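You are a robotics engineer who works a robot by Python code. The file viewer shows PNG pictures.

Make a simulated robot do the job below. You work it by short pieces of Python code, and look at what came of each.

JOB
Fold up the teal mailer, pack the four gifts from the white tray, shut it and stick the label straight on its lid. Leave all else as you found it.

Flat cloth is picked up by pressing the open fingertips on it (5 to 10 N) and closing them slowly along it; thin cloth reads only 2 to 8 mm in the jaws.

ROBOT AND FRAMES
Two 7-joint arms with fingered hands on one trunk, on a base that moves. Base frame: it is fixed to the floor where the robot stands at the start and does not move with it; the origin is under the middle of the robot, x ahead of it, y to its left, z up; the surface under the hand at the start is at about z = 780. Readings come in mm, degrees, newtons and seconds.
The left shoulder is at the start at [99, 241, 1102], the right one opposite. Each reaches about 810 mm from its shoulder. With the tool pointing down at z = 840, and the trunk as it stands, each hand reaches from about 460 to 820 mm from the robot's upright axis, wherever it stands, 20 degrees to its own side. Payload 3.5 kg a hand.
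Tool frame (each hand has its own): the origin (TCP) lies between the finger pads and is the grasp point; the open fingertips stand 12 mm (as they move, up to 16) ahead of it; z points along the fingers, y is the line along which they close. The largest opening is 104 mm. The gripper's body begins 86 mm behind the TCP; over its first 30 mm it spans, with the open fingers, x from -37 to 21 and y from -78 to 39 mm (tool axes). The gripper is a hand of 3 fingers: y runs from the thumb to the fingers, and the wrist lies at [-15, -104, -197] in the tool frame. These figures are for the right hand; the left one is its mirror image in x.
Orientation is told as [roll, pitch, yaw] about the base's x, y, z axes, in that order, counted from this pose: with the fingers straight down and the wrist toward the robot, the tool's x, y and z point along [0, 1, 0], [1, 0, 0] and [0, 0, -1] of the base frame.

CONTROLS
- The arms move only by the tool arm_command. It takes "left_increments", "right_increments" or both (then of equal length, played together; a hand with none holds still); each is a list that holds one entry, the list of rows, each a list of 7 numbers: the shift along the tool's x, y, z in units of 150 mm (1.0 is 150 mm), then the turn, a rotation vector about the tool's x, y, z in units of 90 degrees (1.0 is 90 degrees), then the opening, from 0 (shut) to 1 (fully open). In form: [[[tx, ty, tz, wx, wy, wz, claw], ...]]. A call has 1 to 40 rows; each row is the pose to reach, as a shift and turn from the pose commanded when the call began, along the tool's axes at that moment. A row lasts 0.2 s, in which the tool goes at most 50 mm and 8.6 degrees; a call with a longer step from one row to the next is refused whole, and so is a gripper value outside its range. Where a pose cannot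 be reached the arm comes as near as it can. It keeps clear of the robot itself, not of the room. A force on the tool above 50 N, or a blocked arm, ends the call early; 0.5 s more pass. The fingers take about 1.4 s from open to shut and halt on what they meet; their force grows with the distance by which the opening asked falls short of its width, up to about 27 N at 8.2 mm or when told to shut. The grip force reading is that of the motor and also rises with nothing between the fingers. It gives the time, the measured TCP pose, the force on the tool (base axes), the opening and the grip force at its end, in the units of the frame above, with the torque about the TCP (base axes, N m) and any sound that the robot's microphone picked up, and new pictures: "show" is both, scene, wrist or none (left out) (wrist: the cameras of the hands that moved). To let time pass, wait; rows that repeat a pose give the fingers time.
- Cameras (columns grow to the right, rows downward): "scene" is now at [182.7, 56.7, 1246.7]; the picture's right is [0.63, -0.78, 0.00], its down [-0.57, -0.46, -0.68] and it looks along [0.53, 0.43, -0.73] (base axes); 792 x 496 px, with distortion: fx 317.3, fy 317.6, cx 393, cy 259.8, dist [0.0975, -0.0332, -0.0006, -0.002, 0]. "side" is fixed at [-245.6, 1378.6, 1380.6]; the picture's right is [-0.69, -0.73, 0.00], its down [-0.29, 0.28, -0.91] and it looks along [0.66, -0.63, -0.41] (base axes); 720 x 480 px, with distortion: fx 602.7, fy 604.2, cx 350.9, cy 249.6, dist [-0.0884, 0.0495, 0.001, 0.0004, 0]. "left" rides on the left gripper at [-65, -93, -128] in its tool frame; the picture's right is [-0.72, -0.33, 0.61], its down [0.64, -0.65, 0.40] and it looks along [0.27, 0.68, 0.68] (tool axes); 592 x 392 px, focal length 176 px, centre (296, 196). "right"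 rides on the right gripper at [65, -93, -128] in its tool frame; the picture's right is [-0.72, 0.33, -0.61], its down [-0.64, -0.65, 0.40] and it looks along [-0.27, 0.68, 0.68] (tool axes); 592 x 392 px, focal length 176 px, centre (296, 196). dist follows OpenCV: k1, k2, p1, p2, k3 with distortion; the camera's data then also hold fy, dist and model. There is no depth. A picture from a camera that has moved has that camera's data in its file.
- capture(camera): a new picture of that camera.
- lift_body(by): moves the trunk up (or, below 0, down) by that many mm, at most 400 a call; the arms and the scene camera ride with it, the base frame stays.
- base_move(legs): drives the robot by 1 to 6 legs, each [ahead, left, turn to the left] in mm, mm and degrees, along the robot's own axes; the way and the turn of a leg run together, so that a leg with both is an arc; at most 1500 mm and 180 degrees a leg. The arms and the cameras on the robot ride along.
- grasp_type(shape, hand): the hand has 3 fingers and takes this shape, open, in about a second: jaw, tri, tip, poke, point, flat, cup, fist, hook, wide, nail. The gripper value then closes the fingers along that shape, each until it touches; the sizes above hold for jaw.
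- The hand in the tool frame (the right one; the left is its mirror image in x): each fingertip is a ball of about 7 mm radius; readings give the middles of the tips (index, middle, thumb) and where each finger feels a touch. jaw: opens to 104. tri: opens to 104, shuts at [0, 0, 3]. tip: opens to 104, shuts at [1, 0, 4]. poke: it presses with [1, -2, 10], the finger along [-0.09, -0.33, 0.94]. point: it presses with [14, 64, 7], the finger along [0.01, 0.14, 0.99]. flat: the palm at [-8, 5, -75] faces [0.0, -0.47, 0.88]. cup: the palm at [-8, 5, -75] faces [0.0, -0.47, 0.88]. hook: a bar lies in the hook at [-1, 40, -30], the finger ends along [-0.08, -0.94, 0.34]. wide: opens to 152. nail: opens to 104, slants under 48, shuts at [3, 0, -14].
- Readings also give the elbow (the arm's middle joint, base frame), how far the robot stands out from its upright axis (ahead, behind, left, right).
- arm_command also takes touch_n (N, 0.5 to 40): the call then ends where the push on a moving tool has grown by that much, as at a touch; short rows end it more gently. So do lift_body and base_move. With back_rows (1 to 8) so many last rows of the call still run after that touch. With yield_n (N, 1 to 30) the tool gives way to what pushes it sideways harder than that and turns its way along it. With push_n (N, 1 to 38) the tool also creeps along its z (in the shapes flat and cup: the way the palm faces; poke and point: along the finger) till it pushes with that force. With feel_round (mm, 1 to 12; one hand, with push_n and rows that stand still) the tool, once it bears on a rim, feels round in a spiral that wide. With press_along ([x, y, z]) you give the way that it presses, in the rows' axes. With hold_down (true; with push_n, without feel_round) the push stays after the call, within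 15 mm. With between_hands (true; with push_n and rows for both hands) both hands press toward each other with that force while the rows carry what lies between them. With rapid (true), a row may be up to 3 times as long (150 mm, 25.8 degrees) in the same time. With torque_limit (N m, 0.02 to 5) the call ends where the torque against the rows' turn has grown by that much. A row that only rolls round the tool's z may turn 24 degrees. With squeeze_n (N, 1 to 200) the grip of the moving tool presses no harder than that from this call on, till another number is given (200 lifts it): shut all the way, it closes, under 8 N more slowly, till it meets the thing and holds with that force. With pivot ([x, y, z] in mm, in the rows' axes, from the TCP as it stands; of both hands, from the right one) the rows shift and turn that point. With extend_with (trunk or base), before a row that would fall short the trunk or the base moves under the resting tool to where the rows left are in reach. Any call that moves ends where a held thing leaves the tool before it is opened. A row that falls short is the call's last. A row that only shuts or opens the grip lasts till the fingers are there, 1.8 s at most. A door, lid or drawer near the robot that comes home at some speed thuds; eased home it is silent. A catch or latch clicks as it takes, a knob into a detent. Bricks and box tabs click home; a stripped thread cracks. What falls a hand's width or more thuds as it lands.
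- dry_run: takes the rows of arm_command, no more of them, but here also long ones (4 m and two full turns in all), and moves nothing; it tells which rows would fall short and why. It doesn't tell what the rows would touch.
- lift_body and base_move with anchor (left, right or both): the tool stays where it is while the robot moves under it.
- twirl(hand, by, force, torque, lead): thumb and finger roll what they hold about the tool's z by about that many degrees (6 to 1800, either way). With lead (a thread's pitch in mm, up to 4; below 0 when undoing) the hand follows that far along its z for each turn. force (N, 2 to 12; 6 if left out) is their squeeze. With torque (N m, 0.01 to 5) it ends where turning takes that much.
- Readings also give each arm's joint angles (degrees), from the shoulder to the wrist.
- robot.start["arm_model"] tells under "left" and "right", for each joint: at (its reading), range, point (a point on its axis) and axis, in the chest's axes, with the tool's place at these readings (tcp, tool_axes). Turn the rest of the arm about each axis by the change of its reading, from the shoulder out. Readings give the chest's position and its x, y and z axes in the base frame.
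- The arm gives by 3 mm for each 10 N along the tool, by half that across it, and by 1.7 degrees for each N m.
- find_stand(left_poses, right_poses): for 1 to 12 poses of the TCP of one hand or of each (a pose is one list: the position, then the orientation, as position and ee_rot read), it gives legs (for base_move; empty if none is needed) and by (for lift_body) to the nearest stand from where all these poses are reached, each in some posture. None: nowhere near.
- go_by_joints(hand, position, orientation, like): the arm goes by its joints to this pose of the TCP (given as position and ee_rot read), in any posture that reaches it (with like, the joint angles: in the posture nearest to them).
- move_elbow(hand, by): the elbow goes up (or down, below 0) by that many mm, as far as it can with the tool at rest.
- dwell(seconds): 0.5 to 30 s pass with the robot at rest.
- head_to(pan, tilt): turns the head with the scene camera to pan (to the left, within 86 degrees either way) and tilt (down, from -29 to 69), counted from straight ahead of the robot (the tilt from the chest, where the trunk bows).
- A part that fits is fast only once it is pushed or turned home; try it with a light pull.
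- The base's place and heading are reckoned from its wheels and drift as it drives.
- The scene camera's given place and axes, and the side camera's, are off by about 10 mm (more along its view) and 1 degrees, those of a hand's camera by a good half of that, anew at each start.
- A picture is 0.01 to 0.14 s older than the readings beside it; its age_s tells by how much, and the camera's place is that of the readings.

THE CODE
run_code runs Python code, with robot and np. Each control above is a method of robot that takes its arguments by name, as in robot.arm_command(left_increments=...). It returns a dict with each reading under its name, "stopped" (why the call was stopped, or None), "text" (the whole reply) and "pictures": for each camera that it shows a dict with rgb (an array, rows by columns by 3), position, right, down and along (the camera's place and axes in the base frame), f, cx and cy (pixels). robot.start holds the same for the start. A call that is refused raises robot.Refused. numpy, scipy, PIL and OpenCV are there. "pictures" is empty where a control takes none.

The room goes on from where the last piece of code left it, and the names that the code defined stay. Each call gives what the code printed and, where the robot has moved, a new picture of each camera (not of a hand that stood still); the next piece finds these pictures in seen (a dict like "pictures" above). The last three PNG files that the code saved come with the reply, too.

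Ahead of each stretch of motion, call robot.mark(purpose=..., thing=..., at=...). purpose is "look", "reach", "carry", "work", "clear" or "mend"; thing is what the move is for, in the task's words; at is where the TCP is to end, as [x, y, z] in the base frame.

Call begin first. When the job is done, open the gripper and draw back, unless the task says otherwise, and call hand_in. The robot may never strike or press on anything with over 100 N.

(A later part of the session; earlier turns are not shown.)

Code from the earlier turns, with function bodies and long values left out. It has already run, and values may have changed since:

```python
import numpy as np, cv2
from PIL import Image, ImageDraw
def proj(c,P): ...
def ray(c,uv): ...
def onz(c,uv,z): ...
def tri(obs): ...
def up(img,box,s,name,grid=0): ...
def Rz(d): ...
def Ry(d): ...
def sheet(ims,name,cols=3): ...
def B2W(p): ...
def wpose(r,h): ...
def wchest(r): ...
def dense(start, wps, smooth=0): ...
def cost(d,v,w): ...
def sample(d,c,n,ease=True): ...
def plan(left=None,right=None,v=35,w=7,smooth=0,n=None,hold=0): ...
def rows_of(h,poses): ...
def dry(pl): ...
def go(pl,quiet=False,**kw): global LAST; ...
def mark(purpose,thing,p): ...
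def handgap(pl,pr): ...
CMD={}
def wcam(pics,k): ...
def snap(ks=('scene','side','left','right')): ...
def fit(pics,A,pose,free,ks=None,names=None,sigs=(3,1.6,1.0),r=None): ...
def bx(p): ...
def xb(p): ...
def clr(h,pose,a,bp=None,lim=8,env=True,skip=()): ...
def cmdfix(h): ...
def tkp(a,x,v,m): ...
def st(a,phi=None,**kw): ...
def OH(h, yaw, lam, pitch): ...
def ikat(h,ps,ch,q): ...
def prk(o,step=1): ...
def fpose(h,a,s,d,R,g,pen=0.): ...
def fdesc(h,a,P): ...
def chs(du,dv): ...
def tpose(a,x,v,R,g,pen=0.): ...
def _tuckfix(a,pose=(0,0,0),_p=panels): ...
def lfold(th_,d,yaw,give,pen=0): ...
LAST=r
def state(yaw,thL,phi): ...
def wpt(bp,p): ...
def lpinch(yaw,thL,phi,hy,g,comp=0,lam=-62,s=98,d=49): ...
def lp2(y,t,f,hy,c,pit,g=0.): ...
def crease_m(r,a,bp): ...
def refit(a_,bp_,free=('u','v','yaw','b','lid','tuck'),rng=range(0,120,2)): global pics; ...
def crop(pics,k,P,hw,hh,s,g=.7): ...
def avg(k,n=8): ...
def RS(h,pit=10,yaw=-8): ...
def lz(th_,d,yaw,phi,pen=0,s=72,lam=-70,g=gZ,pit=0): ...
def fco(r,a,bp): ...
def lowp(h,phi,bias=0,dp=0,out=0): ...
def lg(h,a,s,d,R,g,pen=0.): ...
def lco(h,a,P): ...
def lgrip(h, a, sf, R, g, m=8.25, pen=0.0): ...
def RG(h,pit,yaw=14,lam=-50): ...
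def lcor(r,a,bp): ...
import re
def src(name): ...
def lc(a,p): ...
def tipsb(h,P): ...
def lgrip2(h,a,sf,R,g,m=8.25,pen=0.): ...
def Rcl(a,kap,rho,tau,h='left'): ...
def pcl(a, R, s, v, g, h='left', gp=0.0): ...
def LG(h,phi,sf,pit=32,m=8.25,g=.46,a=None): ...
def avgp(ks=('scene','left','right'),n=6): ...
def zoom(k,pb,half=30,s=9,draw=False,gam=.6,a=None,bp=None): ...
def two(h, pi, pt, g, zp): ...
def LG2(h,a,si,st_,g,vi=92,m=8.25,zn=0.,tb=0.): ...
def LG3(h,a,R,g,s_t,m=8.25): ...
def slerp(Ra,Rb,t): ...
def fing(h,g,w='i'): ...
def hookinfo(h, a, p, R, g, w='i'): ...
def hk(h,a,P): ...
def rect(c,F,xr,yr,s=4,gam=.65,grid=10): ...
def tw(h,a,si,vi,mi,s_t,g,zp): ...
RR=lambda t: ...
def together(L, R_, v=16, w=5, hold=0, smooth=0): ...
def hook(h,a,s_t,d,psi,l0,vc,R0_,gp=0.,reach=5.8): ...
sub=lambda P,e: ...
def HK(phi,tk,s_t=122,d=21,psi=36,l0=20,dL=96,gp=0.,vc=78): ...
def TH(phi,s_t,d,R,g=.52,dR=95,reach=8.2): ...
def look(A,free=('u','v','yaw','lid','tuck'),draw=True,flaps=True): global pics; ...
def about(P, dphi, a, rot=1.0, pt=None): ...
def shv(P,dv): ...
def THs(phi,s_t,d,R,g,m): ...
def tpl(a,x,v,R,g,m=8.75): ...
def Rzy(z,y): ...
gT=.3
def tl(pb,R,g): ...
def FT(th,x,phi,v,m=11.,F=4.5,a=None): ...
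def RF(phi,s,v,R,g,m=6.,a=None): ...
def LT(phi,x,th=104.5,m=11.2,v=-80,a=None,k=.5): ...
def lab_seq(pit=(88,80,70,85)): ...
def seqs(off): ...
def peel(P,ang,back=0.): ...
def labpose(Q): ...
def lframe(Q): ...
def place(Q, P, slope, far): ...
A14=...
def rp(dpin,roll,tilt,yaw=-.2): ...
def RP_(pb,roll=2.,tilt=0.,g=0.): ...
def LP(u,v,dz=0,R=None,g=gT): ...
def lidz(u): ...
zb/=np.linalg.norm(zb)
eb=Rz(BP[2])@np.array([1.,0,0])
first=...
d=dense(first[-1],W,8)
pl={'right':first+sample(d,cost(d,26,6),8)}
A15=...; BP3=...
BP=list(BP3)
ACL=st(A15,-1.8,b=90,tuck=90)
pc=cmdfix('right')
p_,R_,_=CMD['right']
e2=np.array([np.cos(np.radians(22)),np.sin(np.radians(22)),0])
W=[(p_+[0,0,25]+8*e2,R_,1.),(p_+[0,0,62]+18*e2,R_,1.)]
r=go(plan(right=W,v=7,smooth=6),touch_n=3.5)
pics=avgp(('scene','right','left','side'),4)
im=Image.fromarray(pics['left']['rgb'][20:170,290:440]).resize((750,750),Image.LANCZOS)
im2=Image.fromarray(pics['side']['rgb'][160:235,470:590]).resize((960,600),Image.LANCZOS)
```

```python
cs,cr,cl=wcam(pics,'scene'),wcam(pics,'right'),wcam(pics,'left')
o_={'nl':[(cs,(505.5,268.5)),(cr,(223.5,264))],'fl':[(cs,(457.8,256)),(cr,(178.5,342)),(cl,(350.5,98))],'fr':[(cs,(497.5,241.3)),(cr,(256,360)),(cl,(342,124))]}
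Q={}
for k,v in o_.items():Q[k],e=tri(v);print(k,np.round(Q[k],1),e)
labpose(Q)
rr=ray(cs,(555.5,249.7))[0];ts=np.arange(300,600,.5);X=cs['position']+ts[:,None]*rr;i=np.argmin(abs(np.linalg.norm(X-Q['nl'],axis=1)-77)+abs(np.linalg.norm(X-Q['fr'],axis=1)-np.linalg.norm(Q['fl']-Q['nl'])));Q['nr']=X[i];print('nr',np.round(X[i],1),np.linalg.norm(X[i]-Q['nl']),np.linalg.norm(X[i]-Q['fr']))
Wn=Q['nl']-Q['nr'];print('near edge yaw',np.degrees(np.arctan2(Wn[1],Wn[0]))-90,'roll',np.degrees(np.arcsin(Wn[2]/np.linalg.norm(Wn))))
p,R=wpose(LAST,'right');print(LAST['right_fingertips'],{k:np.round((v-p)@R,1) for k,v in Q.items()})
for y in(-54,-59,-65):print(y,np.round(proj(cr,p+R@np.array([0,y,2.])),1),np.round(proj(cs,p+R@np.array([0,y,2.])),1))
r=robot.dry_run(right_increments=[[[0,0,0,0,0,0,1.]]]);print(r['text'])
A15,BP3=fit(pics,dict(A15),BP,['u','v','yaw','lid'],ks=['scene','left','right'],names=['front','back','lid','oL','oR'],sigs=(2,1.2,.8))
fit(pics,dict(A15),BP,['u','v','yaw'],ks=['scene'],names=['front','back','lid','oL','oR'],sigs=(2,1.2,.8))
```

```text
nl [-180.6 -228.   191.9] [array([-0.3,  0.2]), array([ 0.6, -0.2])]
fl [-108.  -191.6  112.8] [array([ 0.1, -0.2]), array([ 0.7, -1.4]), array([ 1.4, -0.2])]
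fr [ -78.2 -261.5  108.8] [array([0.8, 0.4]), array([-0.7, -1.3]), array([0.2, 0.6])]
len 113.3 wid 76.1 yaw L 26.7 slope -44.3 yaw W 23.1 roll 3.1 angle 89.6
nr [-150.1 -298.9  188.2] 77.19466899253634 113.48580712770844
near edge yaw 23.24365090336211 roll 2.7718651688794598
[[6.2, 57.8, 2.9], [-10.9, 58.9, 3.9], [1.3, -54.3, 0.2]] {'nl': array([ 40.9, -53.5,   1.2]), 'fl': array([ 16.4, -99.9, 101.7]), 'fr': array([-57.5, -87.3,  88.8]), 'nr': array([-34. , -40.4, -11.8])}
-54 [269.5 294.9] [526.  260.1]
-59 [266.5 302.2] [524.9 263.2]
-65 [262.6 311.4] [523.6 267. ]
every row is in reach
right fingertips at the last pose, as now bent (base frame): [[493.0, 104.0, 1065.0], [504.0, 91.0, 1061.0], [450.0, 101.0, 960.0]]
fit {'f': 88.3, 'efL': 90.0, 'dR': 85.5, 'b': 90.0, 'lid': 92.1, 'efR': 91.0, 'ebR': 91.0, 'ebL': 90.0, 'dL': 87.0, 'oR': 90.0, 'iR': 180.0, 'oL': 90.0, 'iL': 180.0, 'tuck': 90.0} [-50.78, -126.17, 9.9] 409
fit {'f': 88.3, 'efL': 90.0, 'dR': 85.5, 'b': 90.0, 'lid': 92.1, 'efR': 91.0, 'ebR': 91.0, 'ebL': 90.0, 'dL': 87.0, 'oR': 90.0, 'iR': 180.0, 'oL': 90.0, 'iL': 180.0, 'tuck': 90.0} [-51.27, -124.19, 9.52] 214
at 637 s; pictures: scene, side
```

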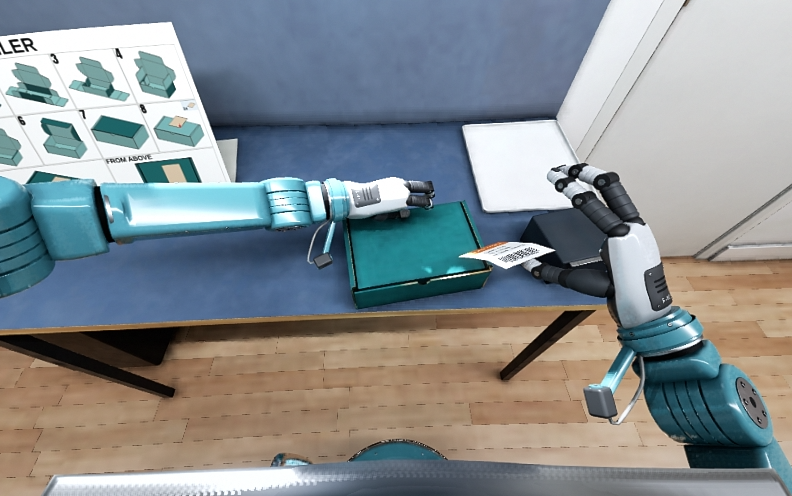

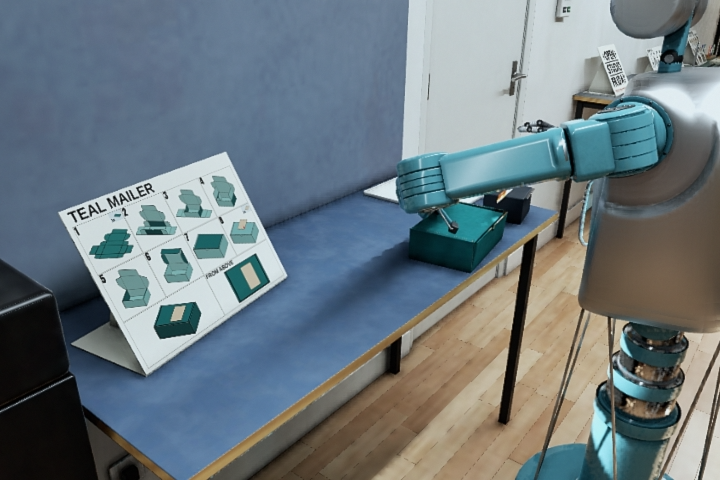

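```python
BP=[-51.0,-125.2,9.7];ACL=st(A15,-2.,b=90,tuck=90)
def cmdfix2(h):
    r=robot.dry_run(**{h+'_increments':[[[0,0,0,0,0,0,float(CMD[h][2])]]]})
    m=re.search(h+r' fingertips at the last pose[^:]*: (\[\[.*?\]\])',r['text']);T_=B2W(np.array(eval(m.group(1))))
    p=(T_-np.array(LAST[h+'_fingertips'])@CMD[h][1].T)[:2].mean(0);print('cmd',h,np.round(p,1),'was',np.round(CMD[h][0],1),'meas',np.round(wpose(LAST,h)[0],1));CMD[h]=(p,)+tuple(CMD[h][1:])
cmdfix2('right');cmdfix2('left')
Pm=wpose(LAST,'right');CMD0=CMD['right'];BT=np.array([1.5,-49.8,4.1]);bond=Pm[0]+Pm[1]@BT
Wv=(Q['fl']-Q['fr'])+(Q['nl']-Q['nr']);Wv/=np.linalg.norm(Wv)
Xh=np.cross(Wv,[0,0,1.]);Xh/=np.linalg.norm(Xh);D0=Rz(BP[2])@np.c_[Xh,Wv,np.cross(Xh,Wv)].T
farm=(Q['fl']+Q['fr'])/2;off=Rz(-BP[2])@D0@(farm-bond);print('far edge from bond',np.round(off,1))
def RB(pb,tilt=0.,g=1.):
    D=Rz(BP[2])@Ry(tilt)@Rz(-BP[2])@D0;return (bx(pb)+D@(CMD0[0]-bond),D@CMD0[1],g)
FAR=np.array([56.5,-.5,76.5]);vb=FAR[1]-off[1]
HOV=RB(FAR-off+[-2,0,12]);print('z',np.round(Rz(-BP[2])@HOV[1][:,2],2))
LAY=[RB(FAR-off)]+[RB([FAR[0]-sp,vb,FAR[2]+h_],t) for sp,h_,t in((84.4,60,0),(92.6,45,3),(95.5,32,11),(97,21,20),(98,15,28))]
ch=wchest(LAST);prk(ikat('right',[HOV]+LAY,ch,np.array(LAST['right_joint angles'])))
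for P in LAY[-3:]:print(np.round(xb(tipsb('right',P)[2]),1),np.round(xb(tipsb('right',P)[0])),clr('right',P,ACL,lim=9),[handgap(LP(u,v),P) for u,v in((45,0),(45,28),(10,28),(-15,30))])
PE=[RB([FAR[0]-99.5,vb,FAR[2]+13],40),RB([FAR[0]-112,vb,FAR[2]+14],42)]
for P in PE:print(np.round(xb(tipsb('right',P)[2]),1),np.round(xb(tipsb('right',P)[0])),clr('right',P,ACL,lim=9),[handgap(LP(u,v),P) for u,v in((45,0),(45,28),(10,28),(-15,30))])
print(robot.dry_run(right_increments=rows_of('right',[HOV]+LAY+PE))['text'].split('\n')[0])
```

```text
cmd right [-140.3 -266.6  231. ] was [-139.3 -267.1  234. ] meas [-141.1 -266.5  230.6]
cmd left [   3.6 -130.1  100.8] was [   4.4 -128.9  101.3] meas [   3.4 -129.4  103.8]
far edge from bond [ 72.9   1.3 -73.5]
z [ 0.94  0.18 -0.3 ]
0 [-8, -9, -22, 123, 114, 1, -117] 0.0 elb [-525, -276, 99] wr [-262, -206, 168] 154 table
1 [-10, -13, -19, 121, 115, -4, -119] 0.0 elb [-531, -257, 105] wr [-260, -206, 156] 143 table
2 [-14, -17, -16, 120, 116, -11, -123] 0.0 elb [-549, -240, 116] wr [-272, -208, 142] 140 table
3 [-15, -15, -17, 121, 116, -8, -121] 0.0 elb [-555, -251, 114] wr [-279, -209, 138] 142 table
4 [-9, -2, -26, 123, 127, 13, -125] 0.0 elb [-532, -312, 96] wr [-278, -209, 153] 152 table
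5 [-3, 4, -31, 125, 139, 30, -132] 0.0 elb [-502, -341, 90] wr [-270, -208, 172] 163 table
6 [2, 5, -33, 126, 149, 42, -137] 0.0 elb [-477, -348, 88] wr [-259, -206, 192] 173 table
[-44.   -2.2 100.5] [ 16. -16. 203.] {} [(10.0, 'palm', 'finger'), (32.7, 'fingerbase', 'finger'), (24.9, 'finger', 'thumb'), (3.0, 'finger', 'thumb')]
[-46.7  -2.2  90.4] [ 28. -16. 182.] {} [(-2.6, 'fingerbase', 'finger'), (16.3, 'finger', 'finger'), (27.7, 'fingerbase', 'finger'), (10.5, 'finger', 'thumb')]
[-48.7  -2.2  85.3] [ 38. -16. 166.] {'thumb/lid': 4.4} [(-8.5, 'fingerbase', 'finger'), (5.6, 'finger', 'finger'), (22.7, 'fingerbase', 'finger'), (13.1, 'finger', 'thumb')]
[-51.3  -2.2  84.9] [ 50. -16. 146.] {'thumb/lid': 4.2} [(-12.7, 'fingerbase', 'finger'), (3.8, 'finger', 'finger'), (21.5, 'fingerbase', 'fingerbase'), (8.9, 'finger', 'thumbbase')]
[-63.9  -2.2  86.2] [ 40. -16. 143.] {'thumb/front': 8.9, 'thumb/lid': 5.9, 'thumb/tuck': 8.4} [(-12.0, 'finger', 'finger'), (-0.6, 'finger', 'finger'), (16.5, 'fingerbase', 'fingerbase'), (18.0, 'fingerbase', 'thumbbase')]
every row is in reach
at 641 s; pictures: scene, side
```

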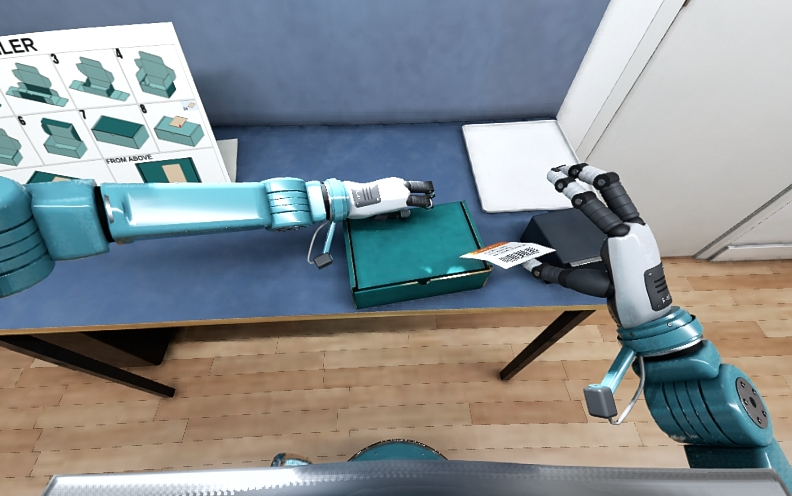

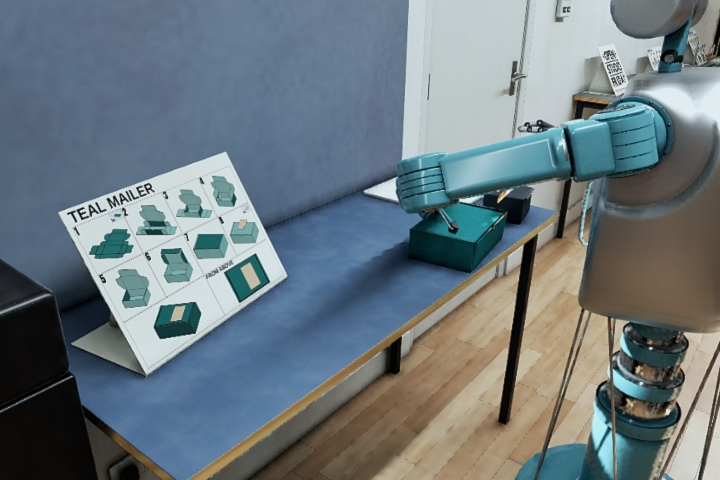

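```python
pL=CMD['left'][0];Ls=[(pL+[0,2,12],CMD['left'][1],gT),LP(48,60,26),LP(42,95,28)]
mid=((CMD0[0]+HOV[0])/2+[0,0,8],slerp(CMD0[1],HOV[1],.6),1.)
n=11;pl={'left':plan(left=Ls,n=7,v=20,smooth=5)['left'],'right':plan(right=[mid,HOV],n=n,v=20,smooth=14)['right']};pl['left']+=[pl['left'][-1]]*(n-7)
print([handgap(a_,b_)[0] for a_,b_ in zip(pl['left'],pl['right'])]);r=dry(pl)
if 'every row is in reach' in r['text']:
    mark('mend','label',HOV[0]);r=go(pl)
    pics=avgp(('scene','right','left'),4)
    up(pics['scene']['rgb'],(330,170,520,320),5.5,'a.png',grid=10)
    up((255*(pics['right']['rgb']/255.)**.7).astype(np.uint8),(120,240,350,392),5,'b.png',grid=10)
    up(pics['left']['rgb'],(280,120,440,320),5,'c.png',grid=10)
```

```text
[162.6, 154.4, 145.4, 138.6, 132.3, 127.6, 118.0, 102.0, 86.0, 71.3, 64.0]
DRY 11 rows: every row is in reach
left fingertips at the last pose, as now bent (base frame): [[557.0, 313.0, 918.0], [572.0, 318.0, 925.0], [560.0, 352.0, 894.0]]
right fingertips at the last pose, as now bent (base frame): [[566.0, 237.0, 1042.0], [574.0, 222.0, 1039.0], [525.0, 240.0, 936.0]]
t 646.2 stopped: None | left joints allow a turn about the tool's z of: [240.0, -20.0] / right joints allow a turn about the tool's z of: [30.0, -100.0]
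  left p [-28.2 -41.5 130.9] err [0.  0.2 0.7] 0.3 F [-0.4 -0.5  1.1] M [-0.02  0.01  0.06] w 31.3 0.0 
     tips [[-33.3, -63.1, 139.9], [-18.4, -59.0, 146.7], [-24.8, -24.0, 113.8]] q [88, 49, -110, 103, 32, 18, 17] elb [-245.  350.  339.]
  right p [ -53.  -140.2  208.9] err [ 0.4 -1.8 -0.6] 0.8 F [-0.6  1.   0.5] M [ 0.01 -0.04  0.  ] w 90.8 0.1 {'right_touch': [None, None, [3.1, -47.9, 4.5]]}
     tips [[-31.3, -139.4, 262.9], [-25.4, -155.3, 260.0], [-72.8, -133.3, 158.8]] q [5, 13, -38, 124, 101, 29, -91] elb [-465. -384.   90.]
at 650 s; pictures: scene, right, left, side, a.png, b.png, c.png
```

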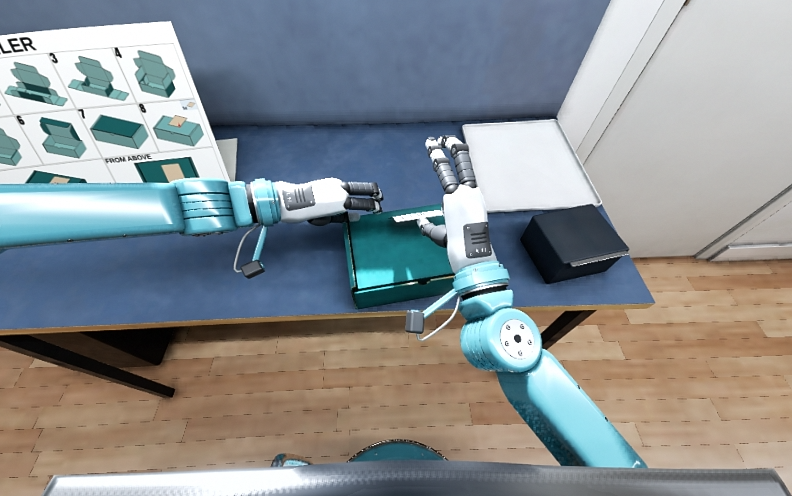

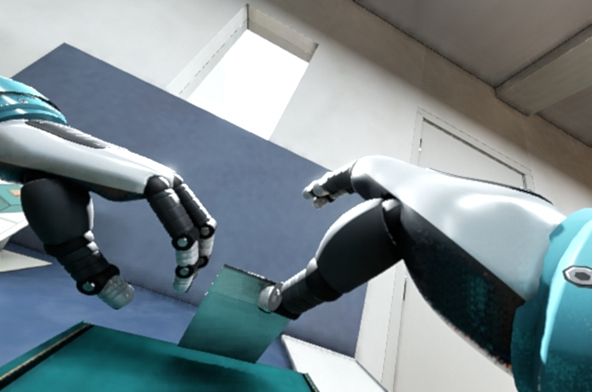

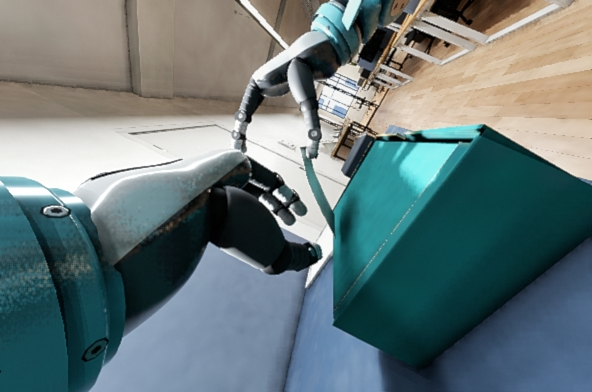

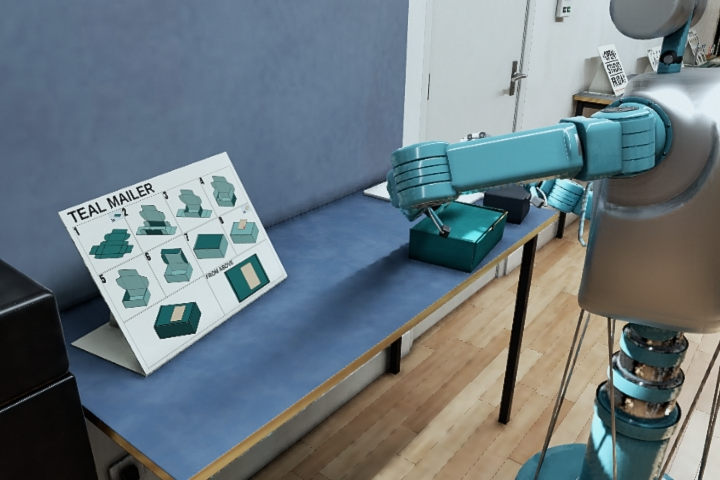

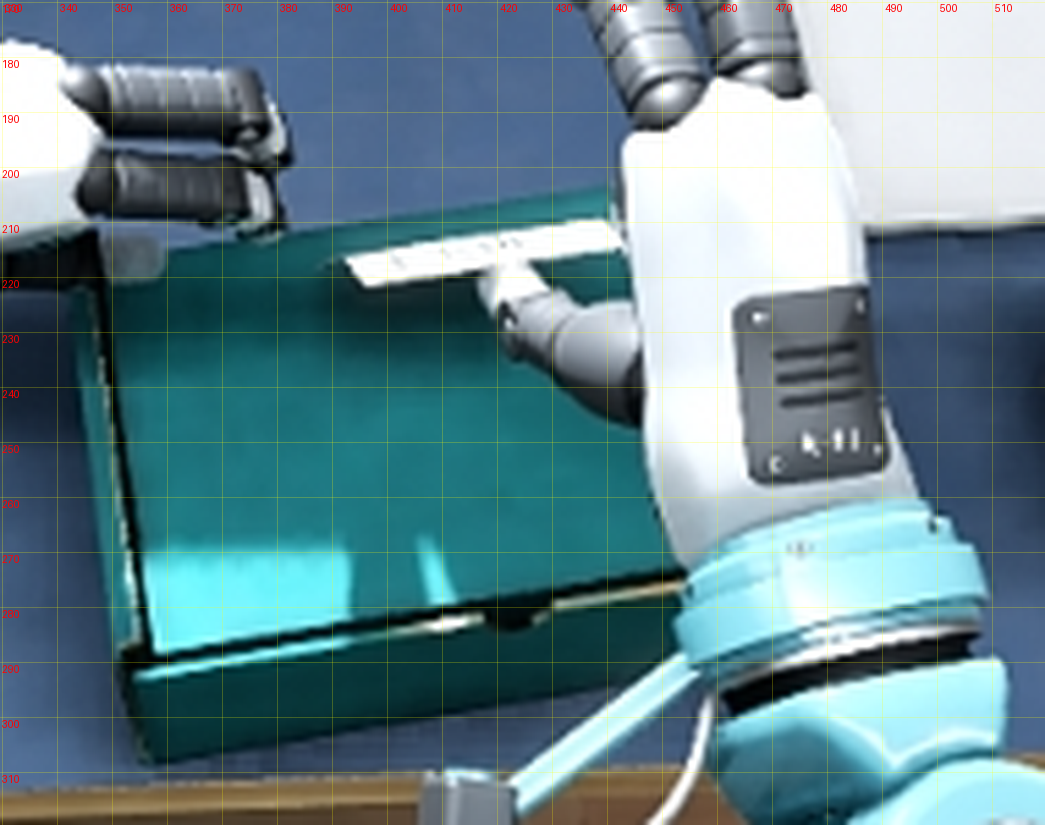

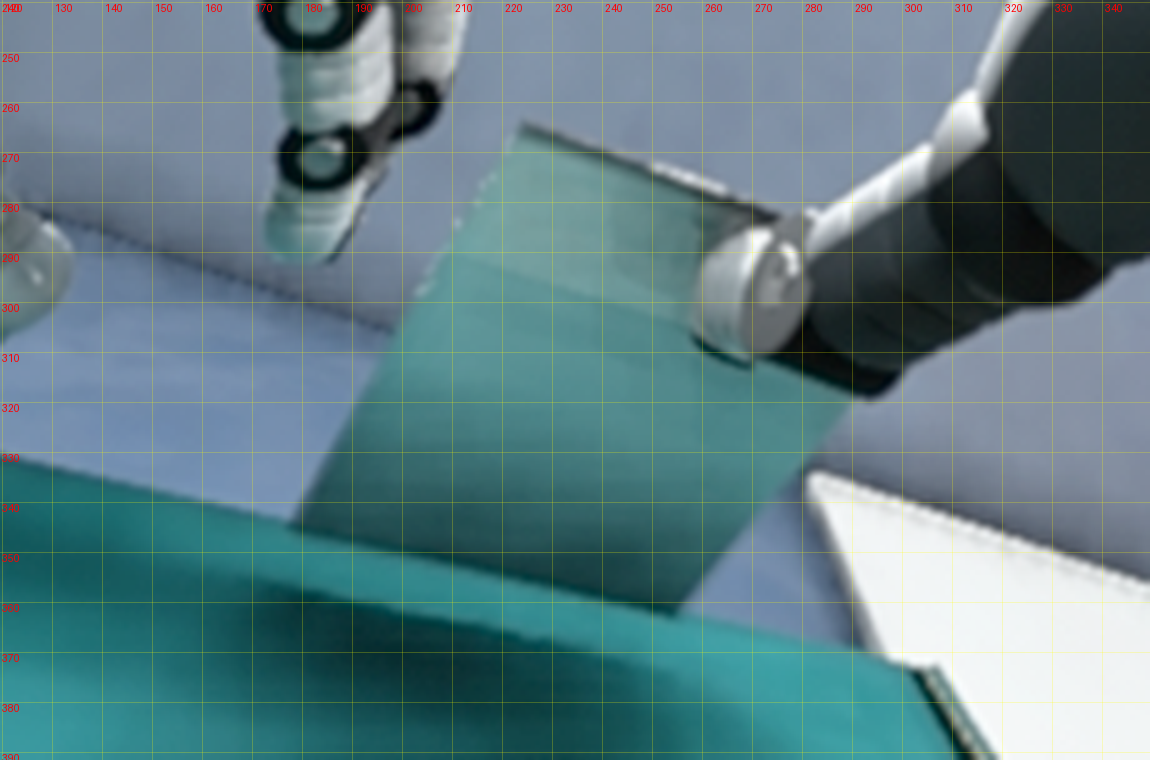

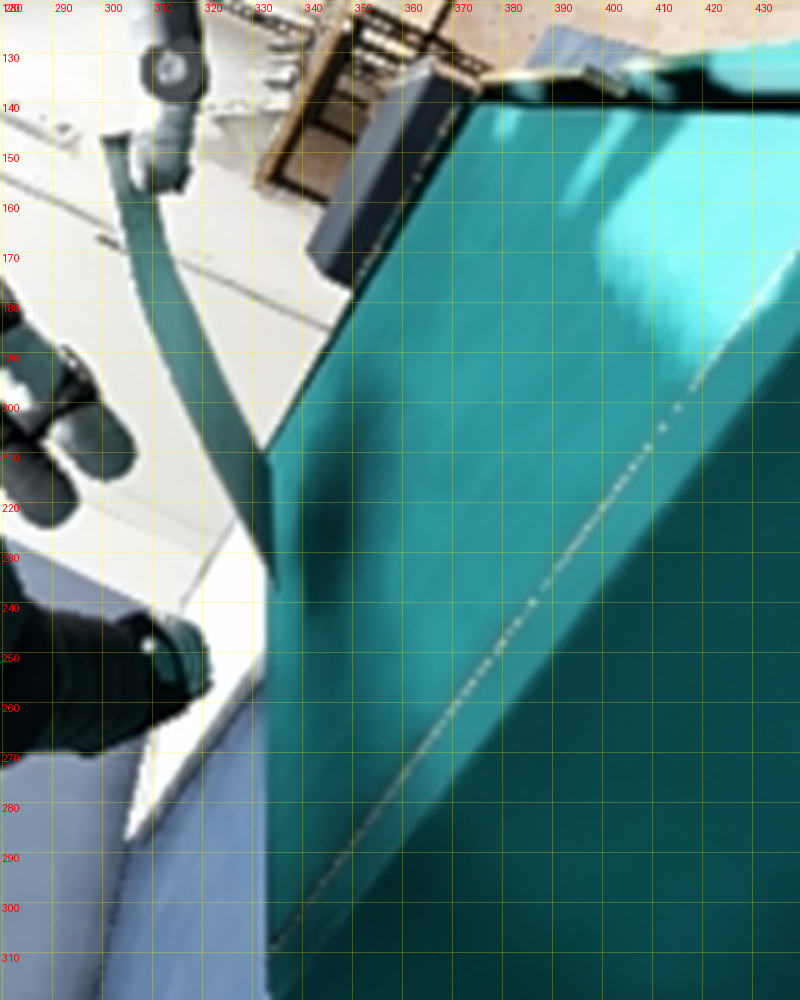

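```python
cs,cr,cl=wcam(pics,'scene'),wcam(pics,'right'),wcam(pics,'left')
A15,BP3=fit(pics,dict(A15),BP,['u','v','yaw'],ks=['scene','left','right'],names=['front','back','lid','oL','oR'],sigs=(2,1.2,.8))
o_={'nl':[(cs,(395.5,222)),(cr,(223.6,264))],'fl':[(cr,(177.5,345.5)),(cl,(334.7,238))],'fl+s':[(cs,(388.5,217.5)),(cr,(177.5,345.5)),(cl,(334.7,238))],'fr':[(cr,(255,362.7)),(cl,(333.3,212.5))],'lid br':[(cr,(303,373.5)),(cl,(332.3,211))],'lid bl':[(cr,(89.5,323.8)),(cl,(333.3,309.5))]}
for k,v in o_.items():x,e=tri(v);print(k,np.round(xb(x),1),e)
p,R=wpose(LAST,'right');print('bond',np.round(xb(p+R@BT),1),'planned',np.round(FAR-off+[-2,0,12],1))
for z in(160,165,170):
    a_,b_=onz(cs,[(395.5,222),(442.3,214.6)],z);print(z,np.round(xb(a_),1),np.round(xb(b_),1))
```

```text
fit {'f': 88.3, 'efL': 90.0, 'dR': 85.5, 'b': 90.0, 'lid': 92.1, 'efR': 91.0, 'ebR': 91.0, 'ebL': 90.0, 'dL': 87.0, 'oR': 90.0, 'iR': 180.0, 'oL': 90.0, 'iL': 180.0, 'tuck': 90.0} [-52.71, -122.61, 9.66] 384
nl [-25.6  36.  166.2] [array([ 0.9, -0.2]), array([-1.9, -0.4])]
fl [52.7 35.  85.7] [array([ 0.8, -1.4]), array([0.9, 0.1])]
fl+s [52.7 35.3 85.8] [array([0.2, 0. ]), array([ 0.6, -1.5]), array([0.8, 0.2])]
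fr [ 51.6 -40.1  87. ] [array([ 0.5, -1.6]), array([0.8, 0.1])]
lid br [  76.2 -112.6   76.1] [array([ 0.1, -0.8]), array([0.4, 0. ])]
lid bl [ 74.4 110.7  77.2] [array([ 1.3, -1.4]), array([1.3, 0.3])]
bond [-17.7  -4.2 161.8] planned [-18.4  -1.8 162. ]
160 [-20.5  36.3 160. ] [-19.1 -36.8 160. ]
165 [-24.6  37.1 165. ] [-23.2 -35.1 165. ]
170 [-28.7  37.9 170. ] [-27.4 -33.3 170. ]
at 650 s; pictures: none, as the robot has not moved
```

```python
Pm=wpose(LAST,'right');CMD0=CMD['right'];bond=Pm[0]+Pm[1]@BT;D0=Rz(.3);off=np.array([69.9,1.9,-75.4])
FAR=np.array([57.,-1.,76.8]);vb=FAR[1]-off[1]
LAY=[RB(FAR-off+[0,0,4]),RB(FAR-off)]+[RB([FAR[0]-sp,vb,FAR[2]+h_],t) for sp,h_,t in((77.5,68,0),(84.4,60,0),(92.6,45,3),(95.7,32,9),(97.8,21,15))]
P=LAY[-1];print(np.round(xb(tipsb('right',P)[2]),1),clr('right',P,ACL,lim=12),[handgap(LP(u,v),P) for u,v in((48,25),(25,25),(0,28),(-10,28))])
pl=plan(right=LAY,v=7,w=3,hold=1);r=dry(pl)
if 'every row is in reach' in r['text']:
    mark('carry','label',LAY[-1][0]);r=go(pl)
    pics=avgp(('scene','right','left'),4)
    cs,cr,cl=wcam(pics,'scene'),wcam(pics,'right'),wcam(pics,'left')
    rect(cs,lambda x,y:bx([y,-x,lidz(y)]),(-125,125),(-90,90),4.4,gam=.9).save('a.png')
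    up((255*(pics['right']['rgb']/255.)**.7).astype(np.uint8),(150,220,350,350),5,'b.png',grid=10)
    up(pics['left']['rgb'],(310,110,430,270),6,'c.png',grid=10)
```

```text
[-47.   -1.   90.5] {'thumb/lid': 9.6} [(19.3, 'fingerbase', 'finger'), (20.0, 'fingerbase', 'finger'), (24.0, 'finger', 'thumb'), (15.7, 'finger', 'thumb')]
DRY 14 rows: every row is in reach
right fingertips at the last pose, as now bent (base frame): [[567.0, 239.0, 965.0], [574.0, 223.0, 962.0], [501.0, 234.0, 874.0]]
t 655.4 stopped: None | right joints allow a turn about the tool's z of: [20.0, -140.0]
  right p [ -65.  -141.   137.9] err [-0.3 -2.  -2.7] 0.6 F [-0.5  0.1  0.2] M [0.04 0.01 0.05] w 91.0 0.1 {'right_touch': [None, None, [1.7, -48.3, 3.2]]}
     tips [[-30.5, -138.0, 184.7], [-25.3, -153.9, 181.1], [-96.7, -136.2, 94.1]] q [3, 16, -41, 124, 120, 36, -105] elb [-475. -397.   88.]
at 659 s; pictures: scene, right, side, a.png, b.png, c.png
```

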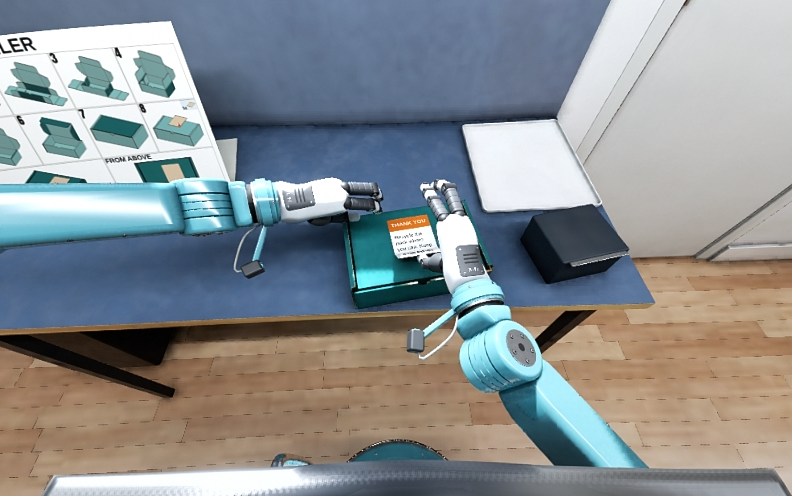

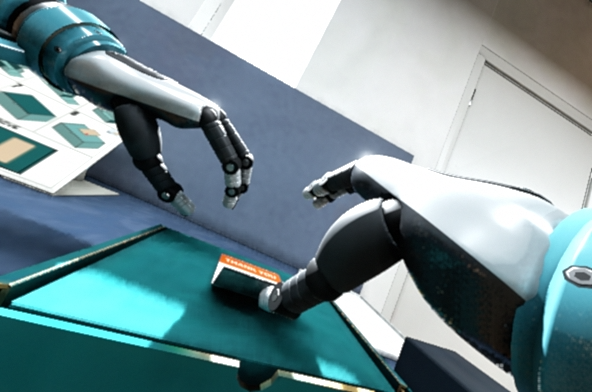

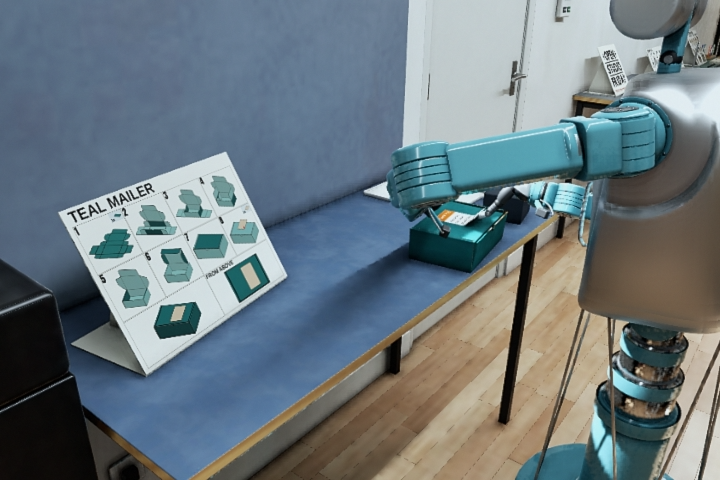

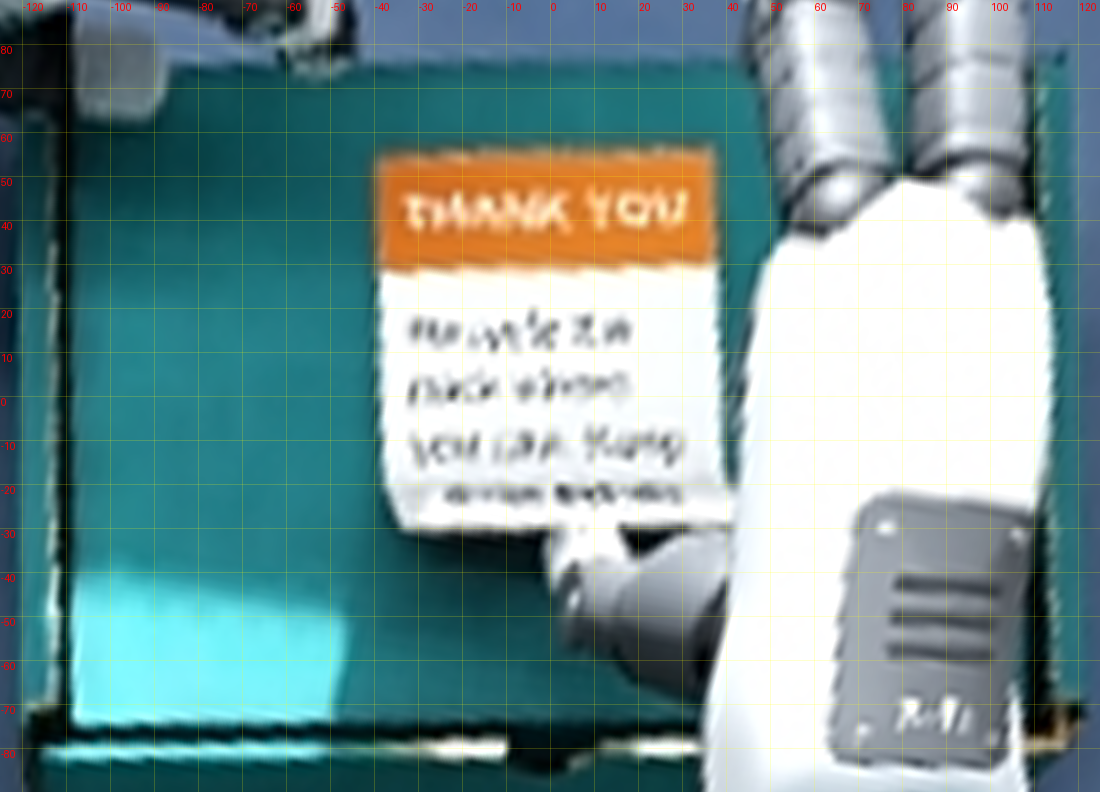

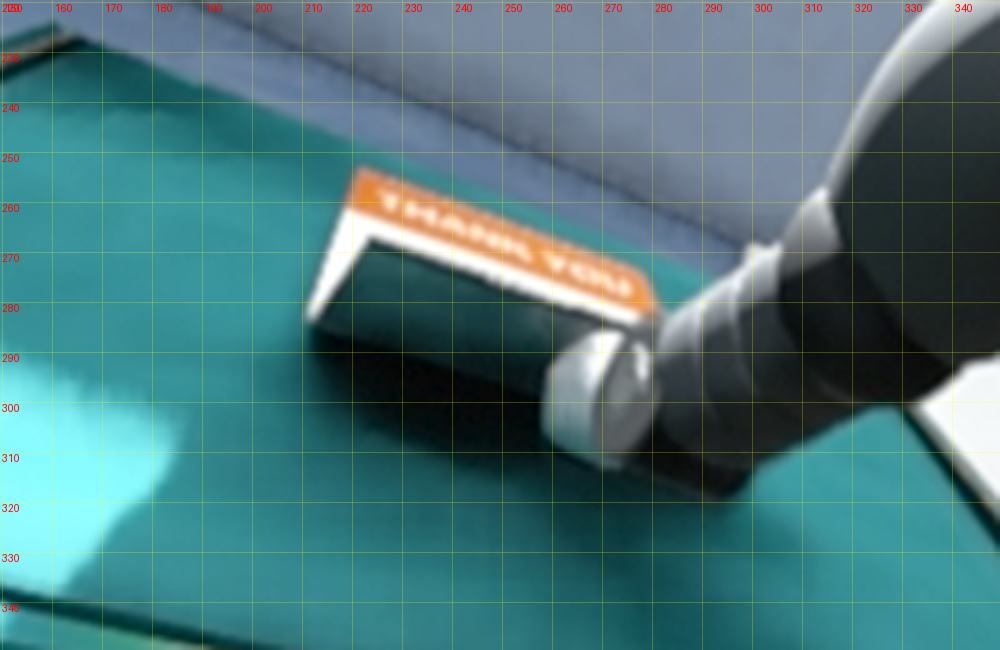

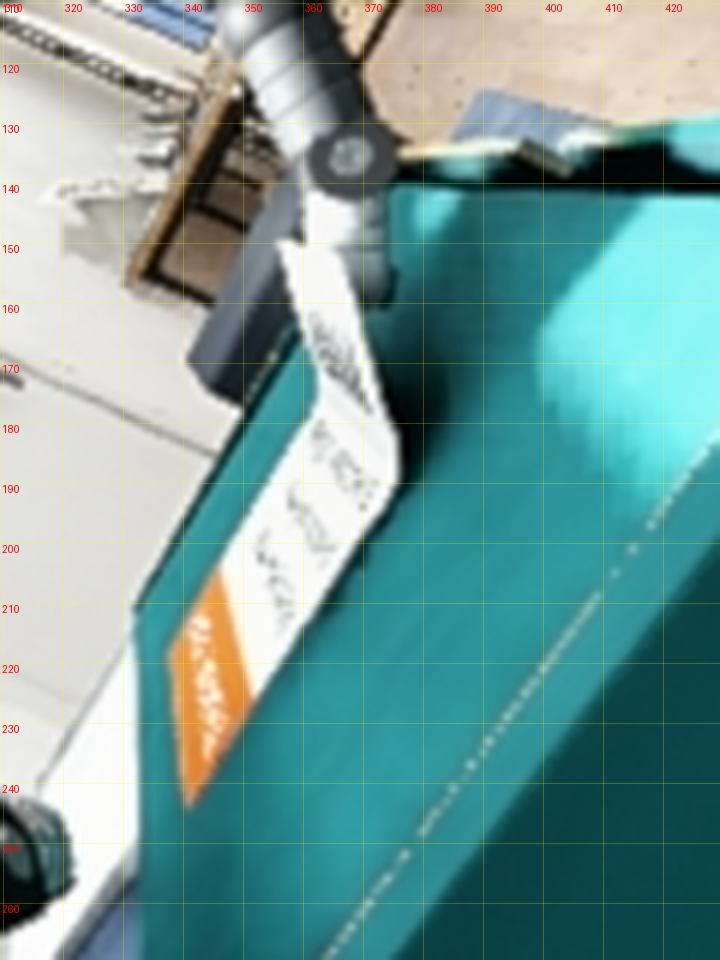

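```python
import inspect
cs=avgp(('scene','side','left','right'),5)
def big(k,s=2,gam=.7):
    im=(255*(cs[k]['rgb']/255.)**gam).astype(np.uint8);I=Image.fromarray(im);return I.resize((I.width*s,I.height*s),Image.BICUBIC)
big('scene').save('a.png');big('left',3).save('b.png');big('right',3).save('c.png')
print(np.round(wpose(LAST,'right')[0],1),np.round(wpose(LAST,'left')[0],1))
print(LAST['text'])
```

```text
[ -65.  -141.   137.9] [-28.2 -41.4 131. ]
clock: 655.4
left_position: [560.1, 334.6, 910.8]
left_ee_rot: [28.7, -36.9, -88.6]
left_ft_force: [-0.3, 0.3, -0.4]
left_moment: [0.03, -0.01, 0.03]
left_grip_width: 31.3
left_grasp_force: 0.0
left_shape: jaw
left_fingertips: [[-5.8, 23.0, 3.7], [11.1, 22.8, 3.1], [0.3, -24.4, 3.6]]
left_joint angles: [87.8, 48.8, -109.5, 102.6, 31.5, 18.4, 16.8]
left_elbow: [303.3, 701.2, 1119.3]
right_position: [533.9, 231.7, 917.7]
right_ee_rot: [23.3, -54.2, -0.4]
right_ft_force: [-0.5, 0.0, 0.2]
right_moment: [0.04, 0.01, 0.05]
right_grip_width: 91.0
right_grasp_force: 0.1
right_shape: jaw
right_fingertips: [[6.2, 57.8, 2.9], [-10.9, 58.9, 3.9], [1.3, -54.3, 0.2]]
right_touch: [-, -, [1.7, -48.3, 3.2]]
right_joint angles: [2.7, 15.5, -40.6, 124.2, 120.2, 35.6, -105.4]
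right_elbow: [153.0, -65.9, 867.9]
right joints allow a turn about the tool's z of: [20.0, -140.0]
trunk travel left (down, up): [-266.0, 488.0]
robot x, y, heading: [55.4, 226.0, 5.8]
stands out: [532.0, 240.0, 522.0, 371.0]
chest position: [115.5, 234.7, 1171.7]
chest axes: [[0.9828, 0.0981, -0.1564], [-0.0993, 0.9951, 0.0], [0.1557, 0.0155, 0.9877]]
head pan, tilt: [0.0, 55.9]
at 667 s; pictures: a.png, b.png, c.png
```

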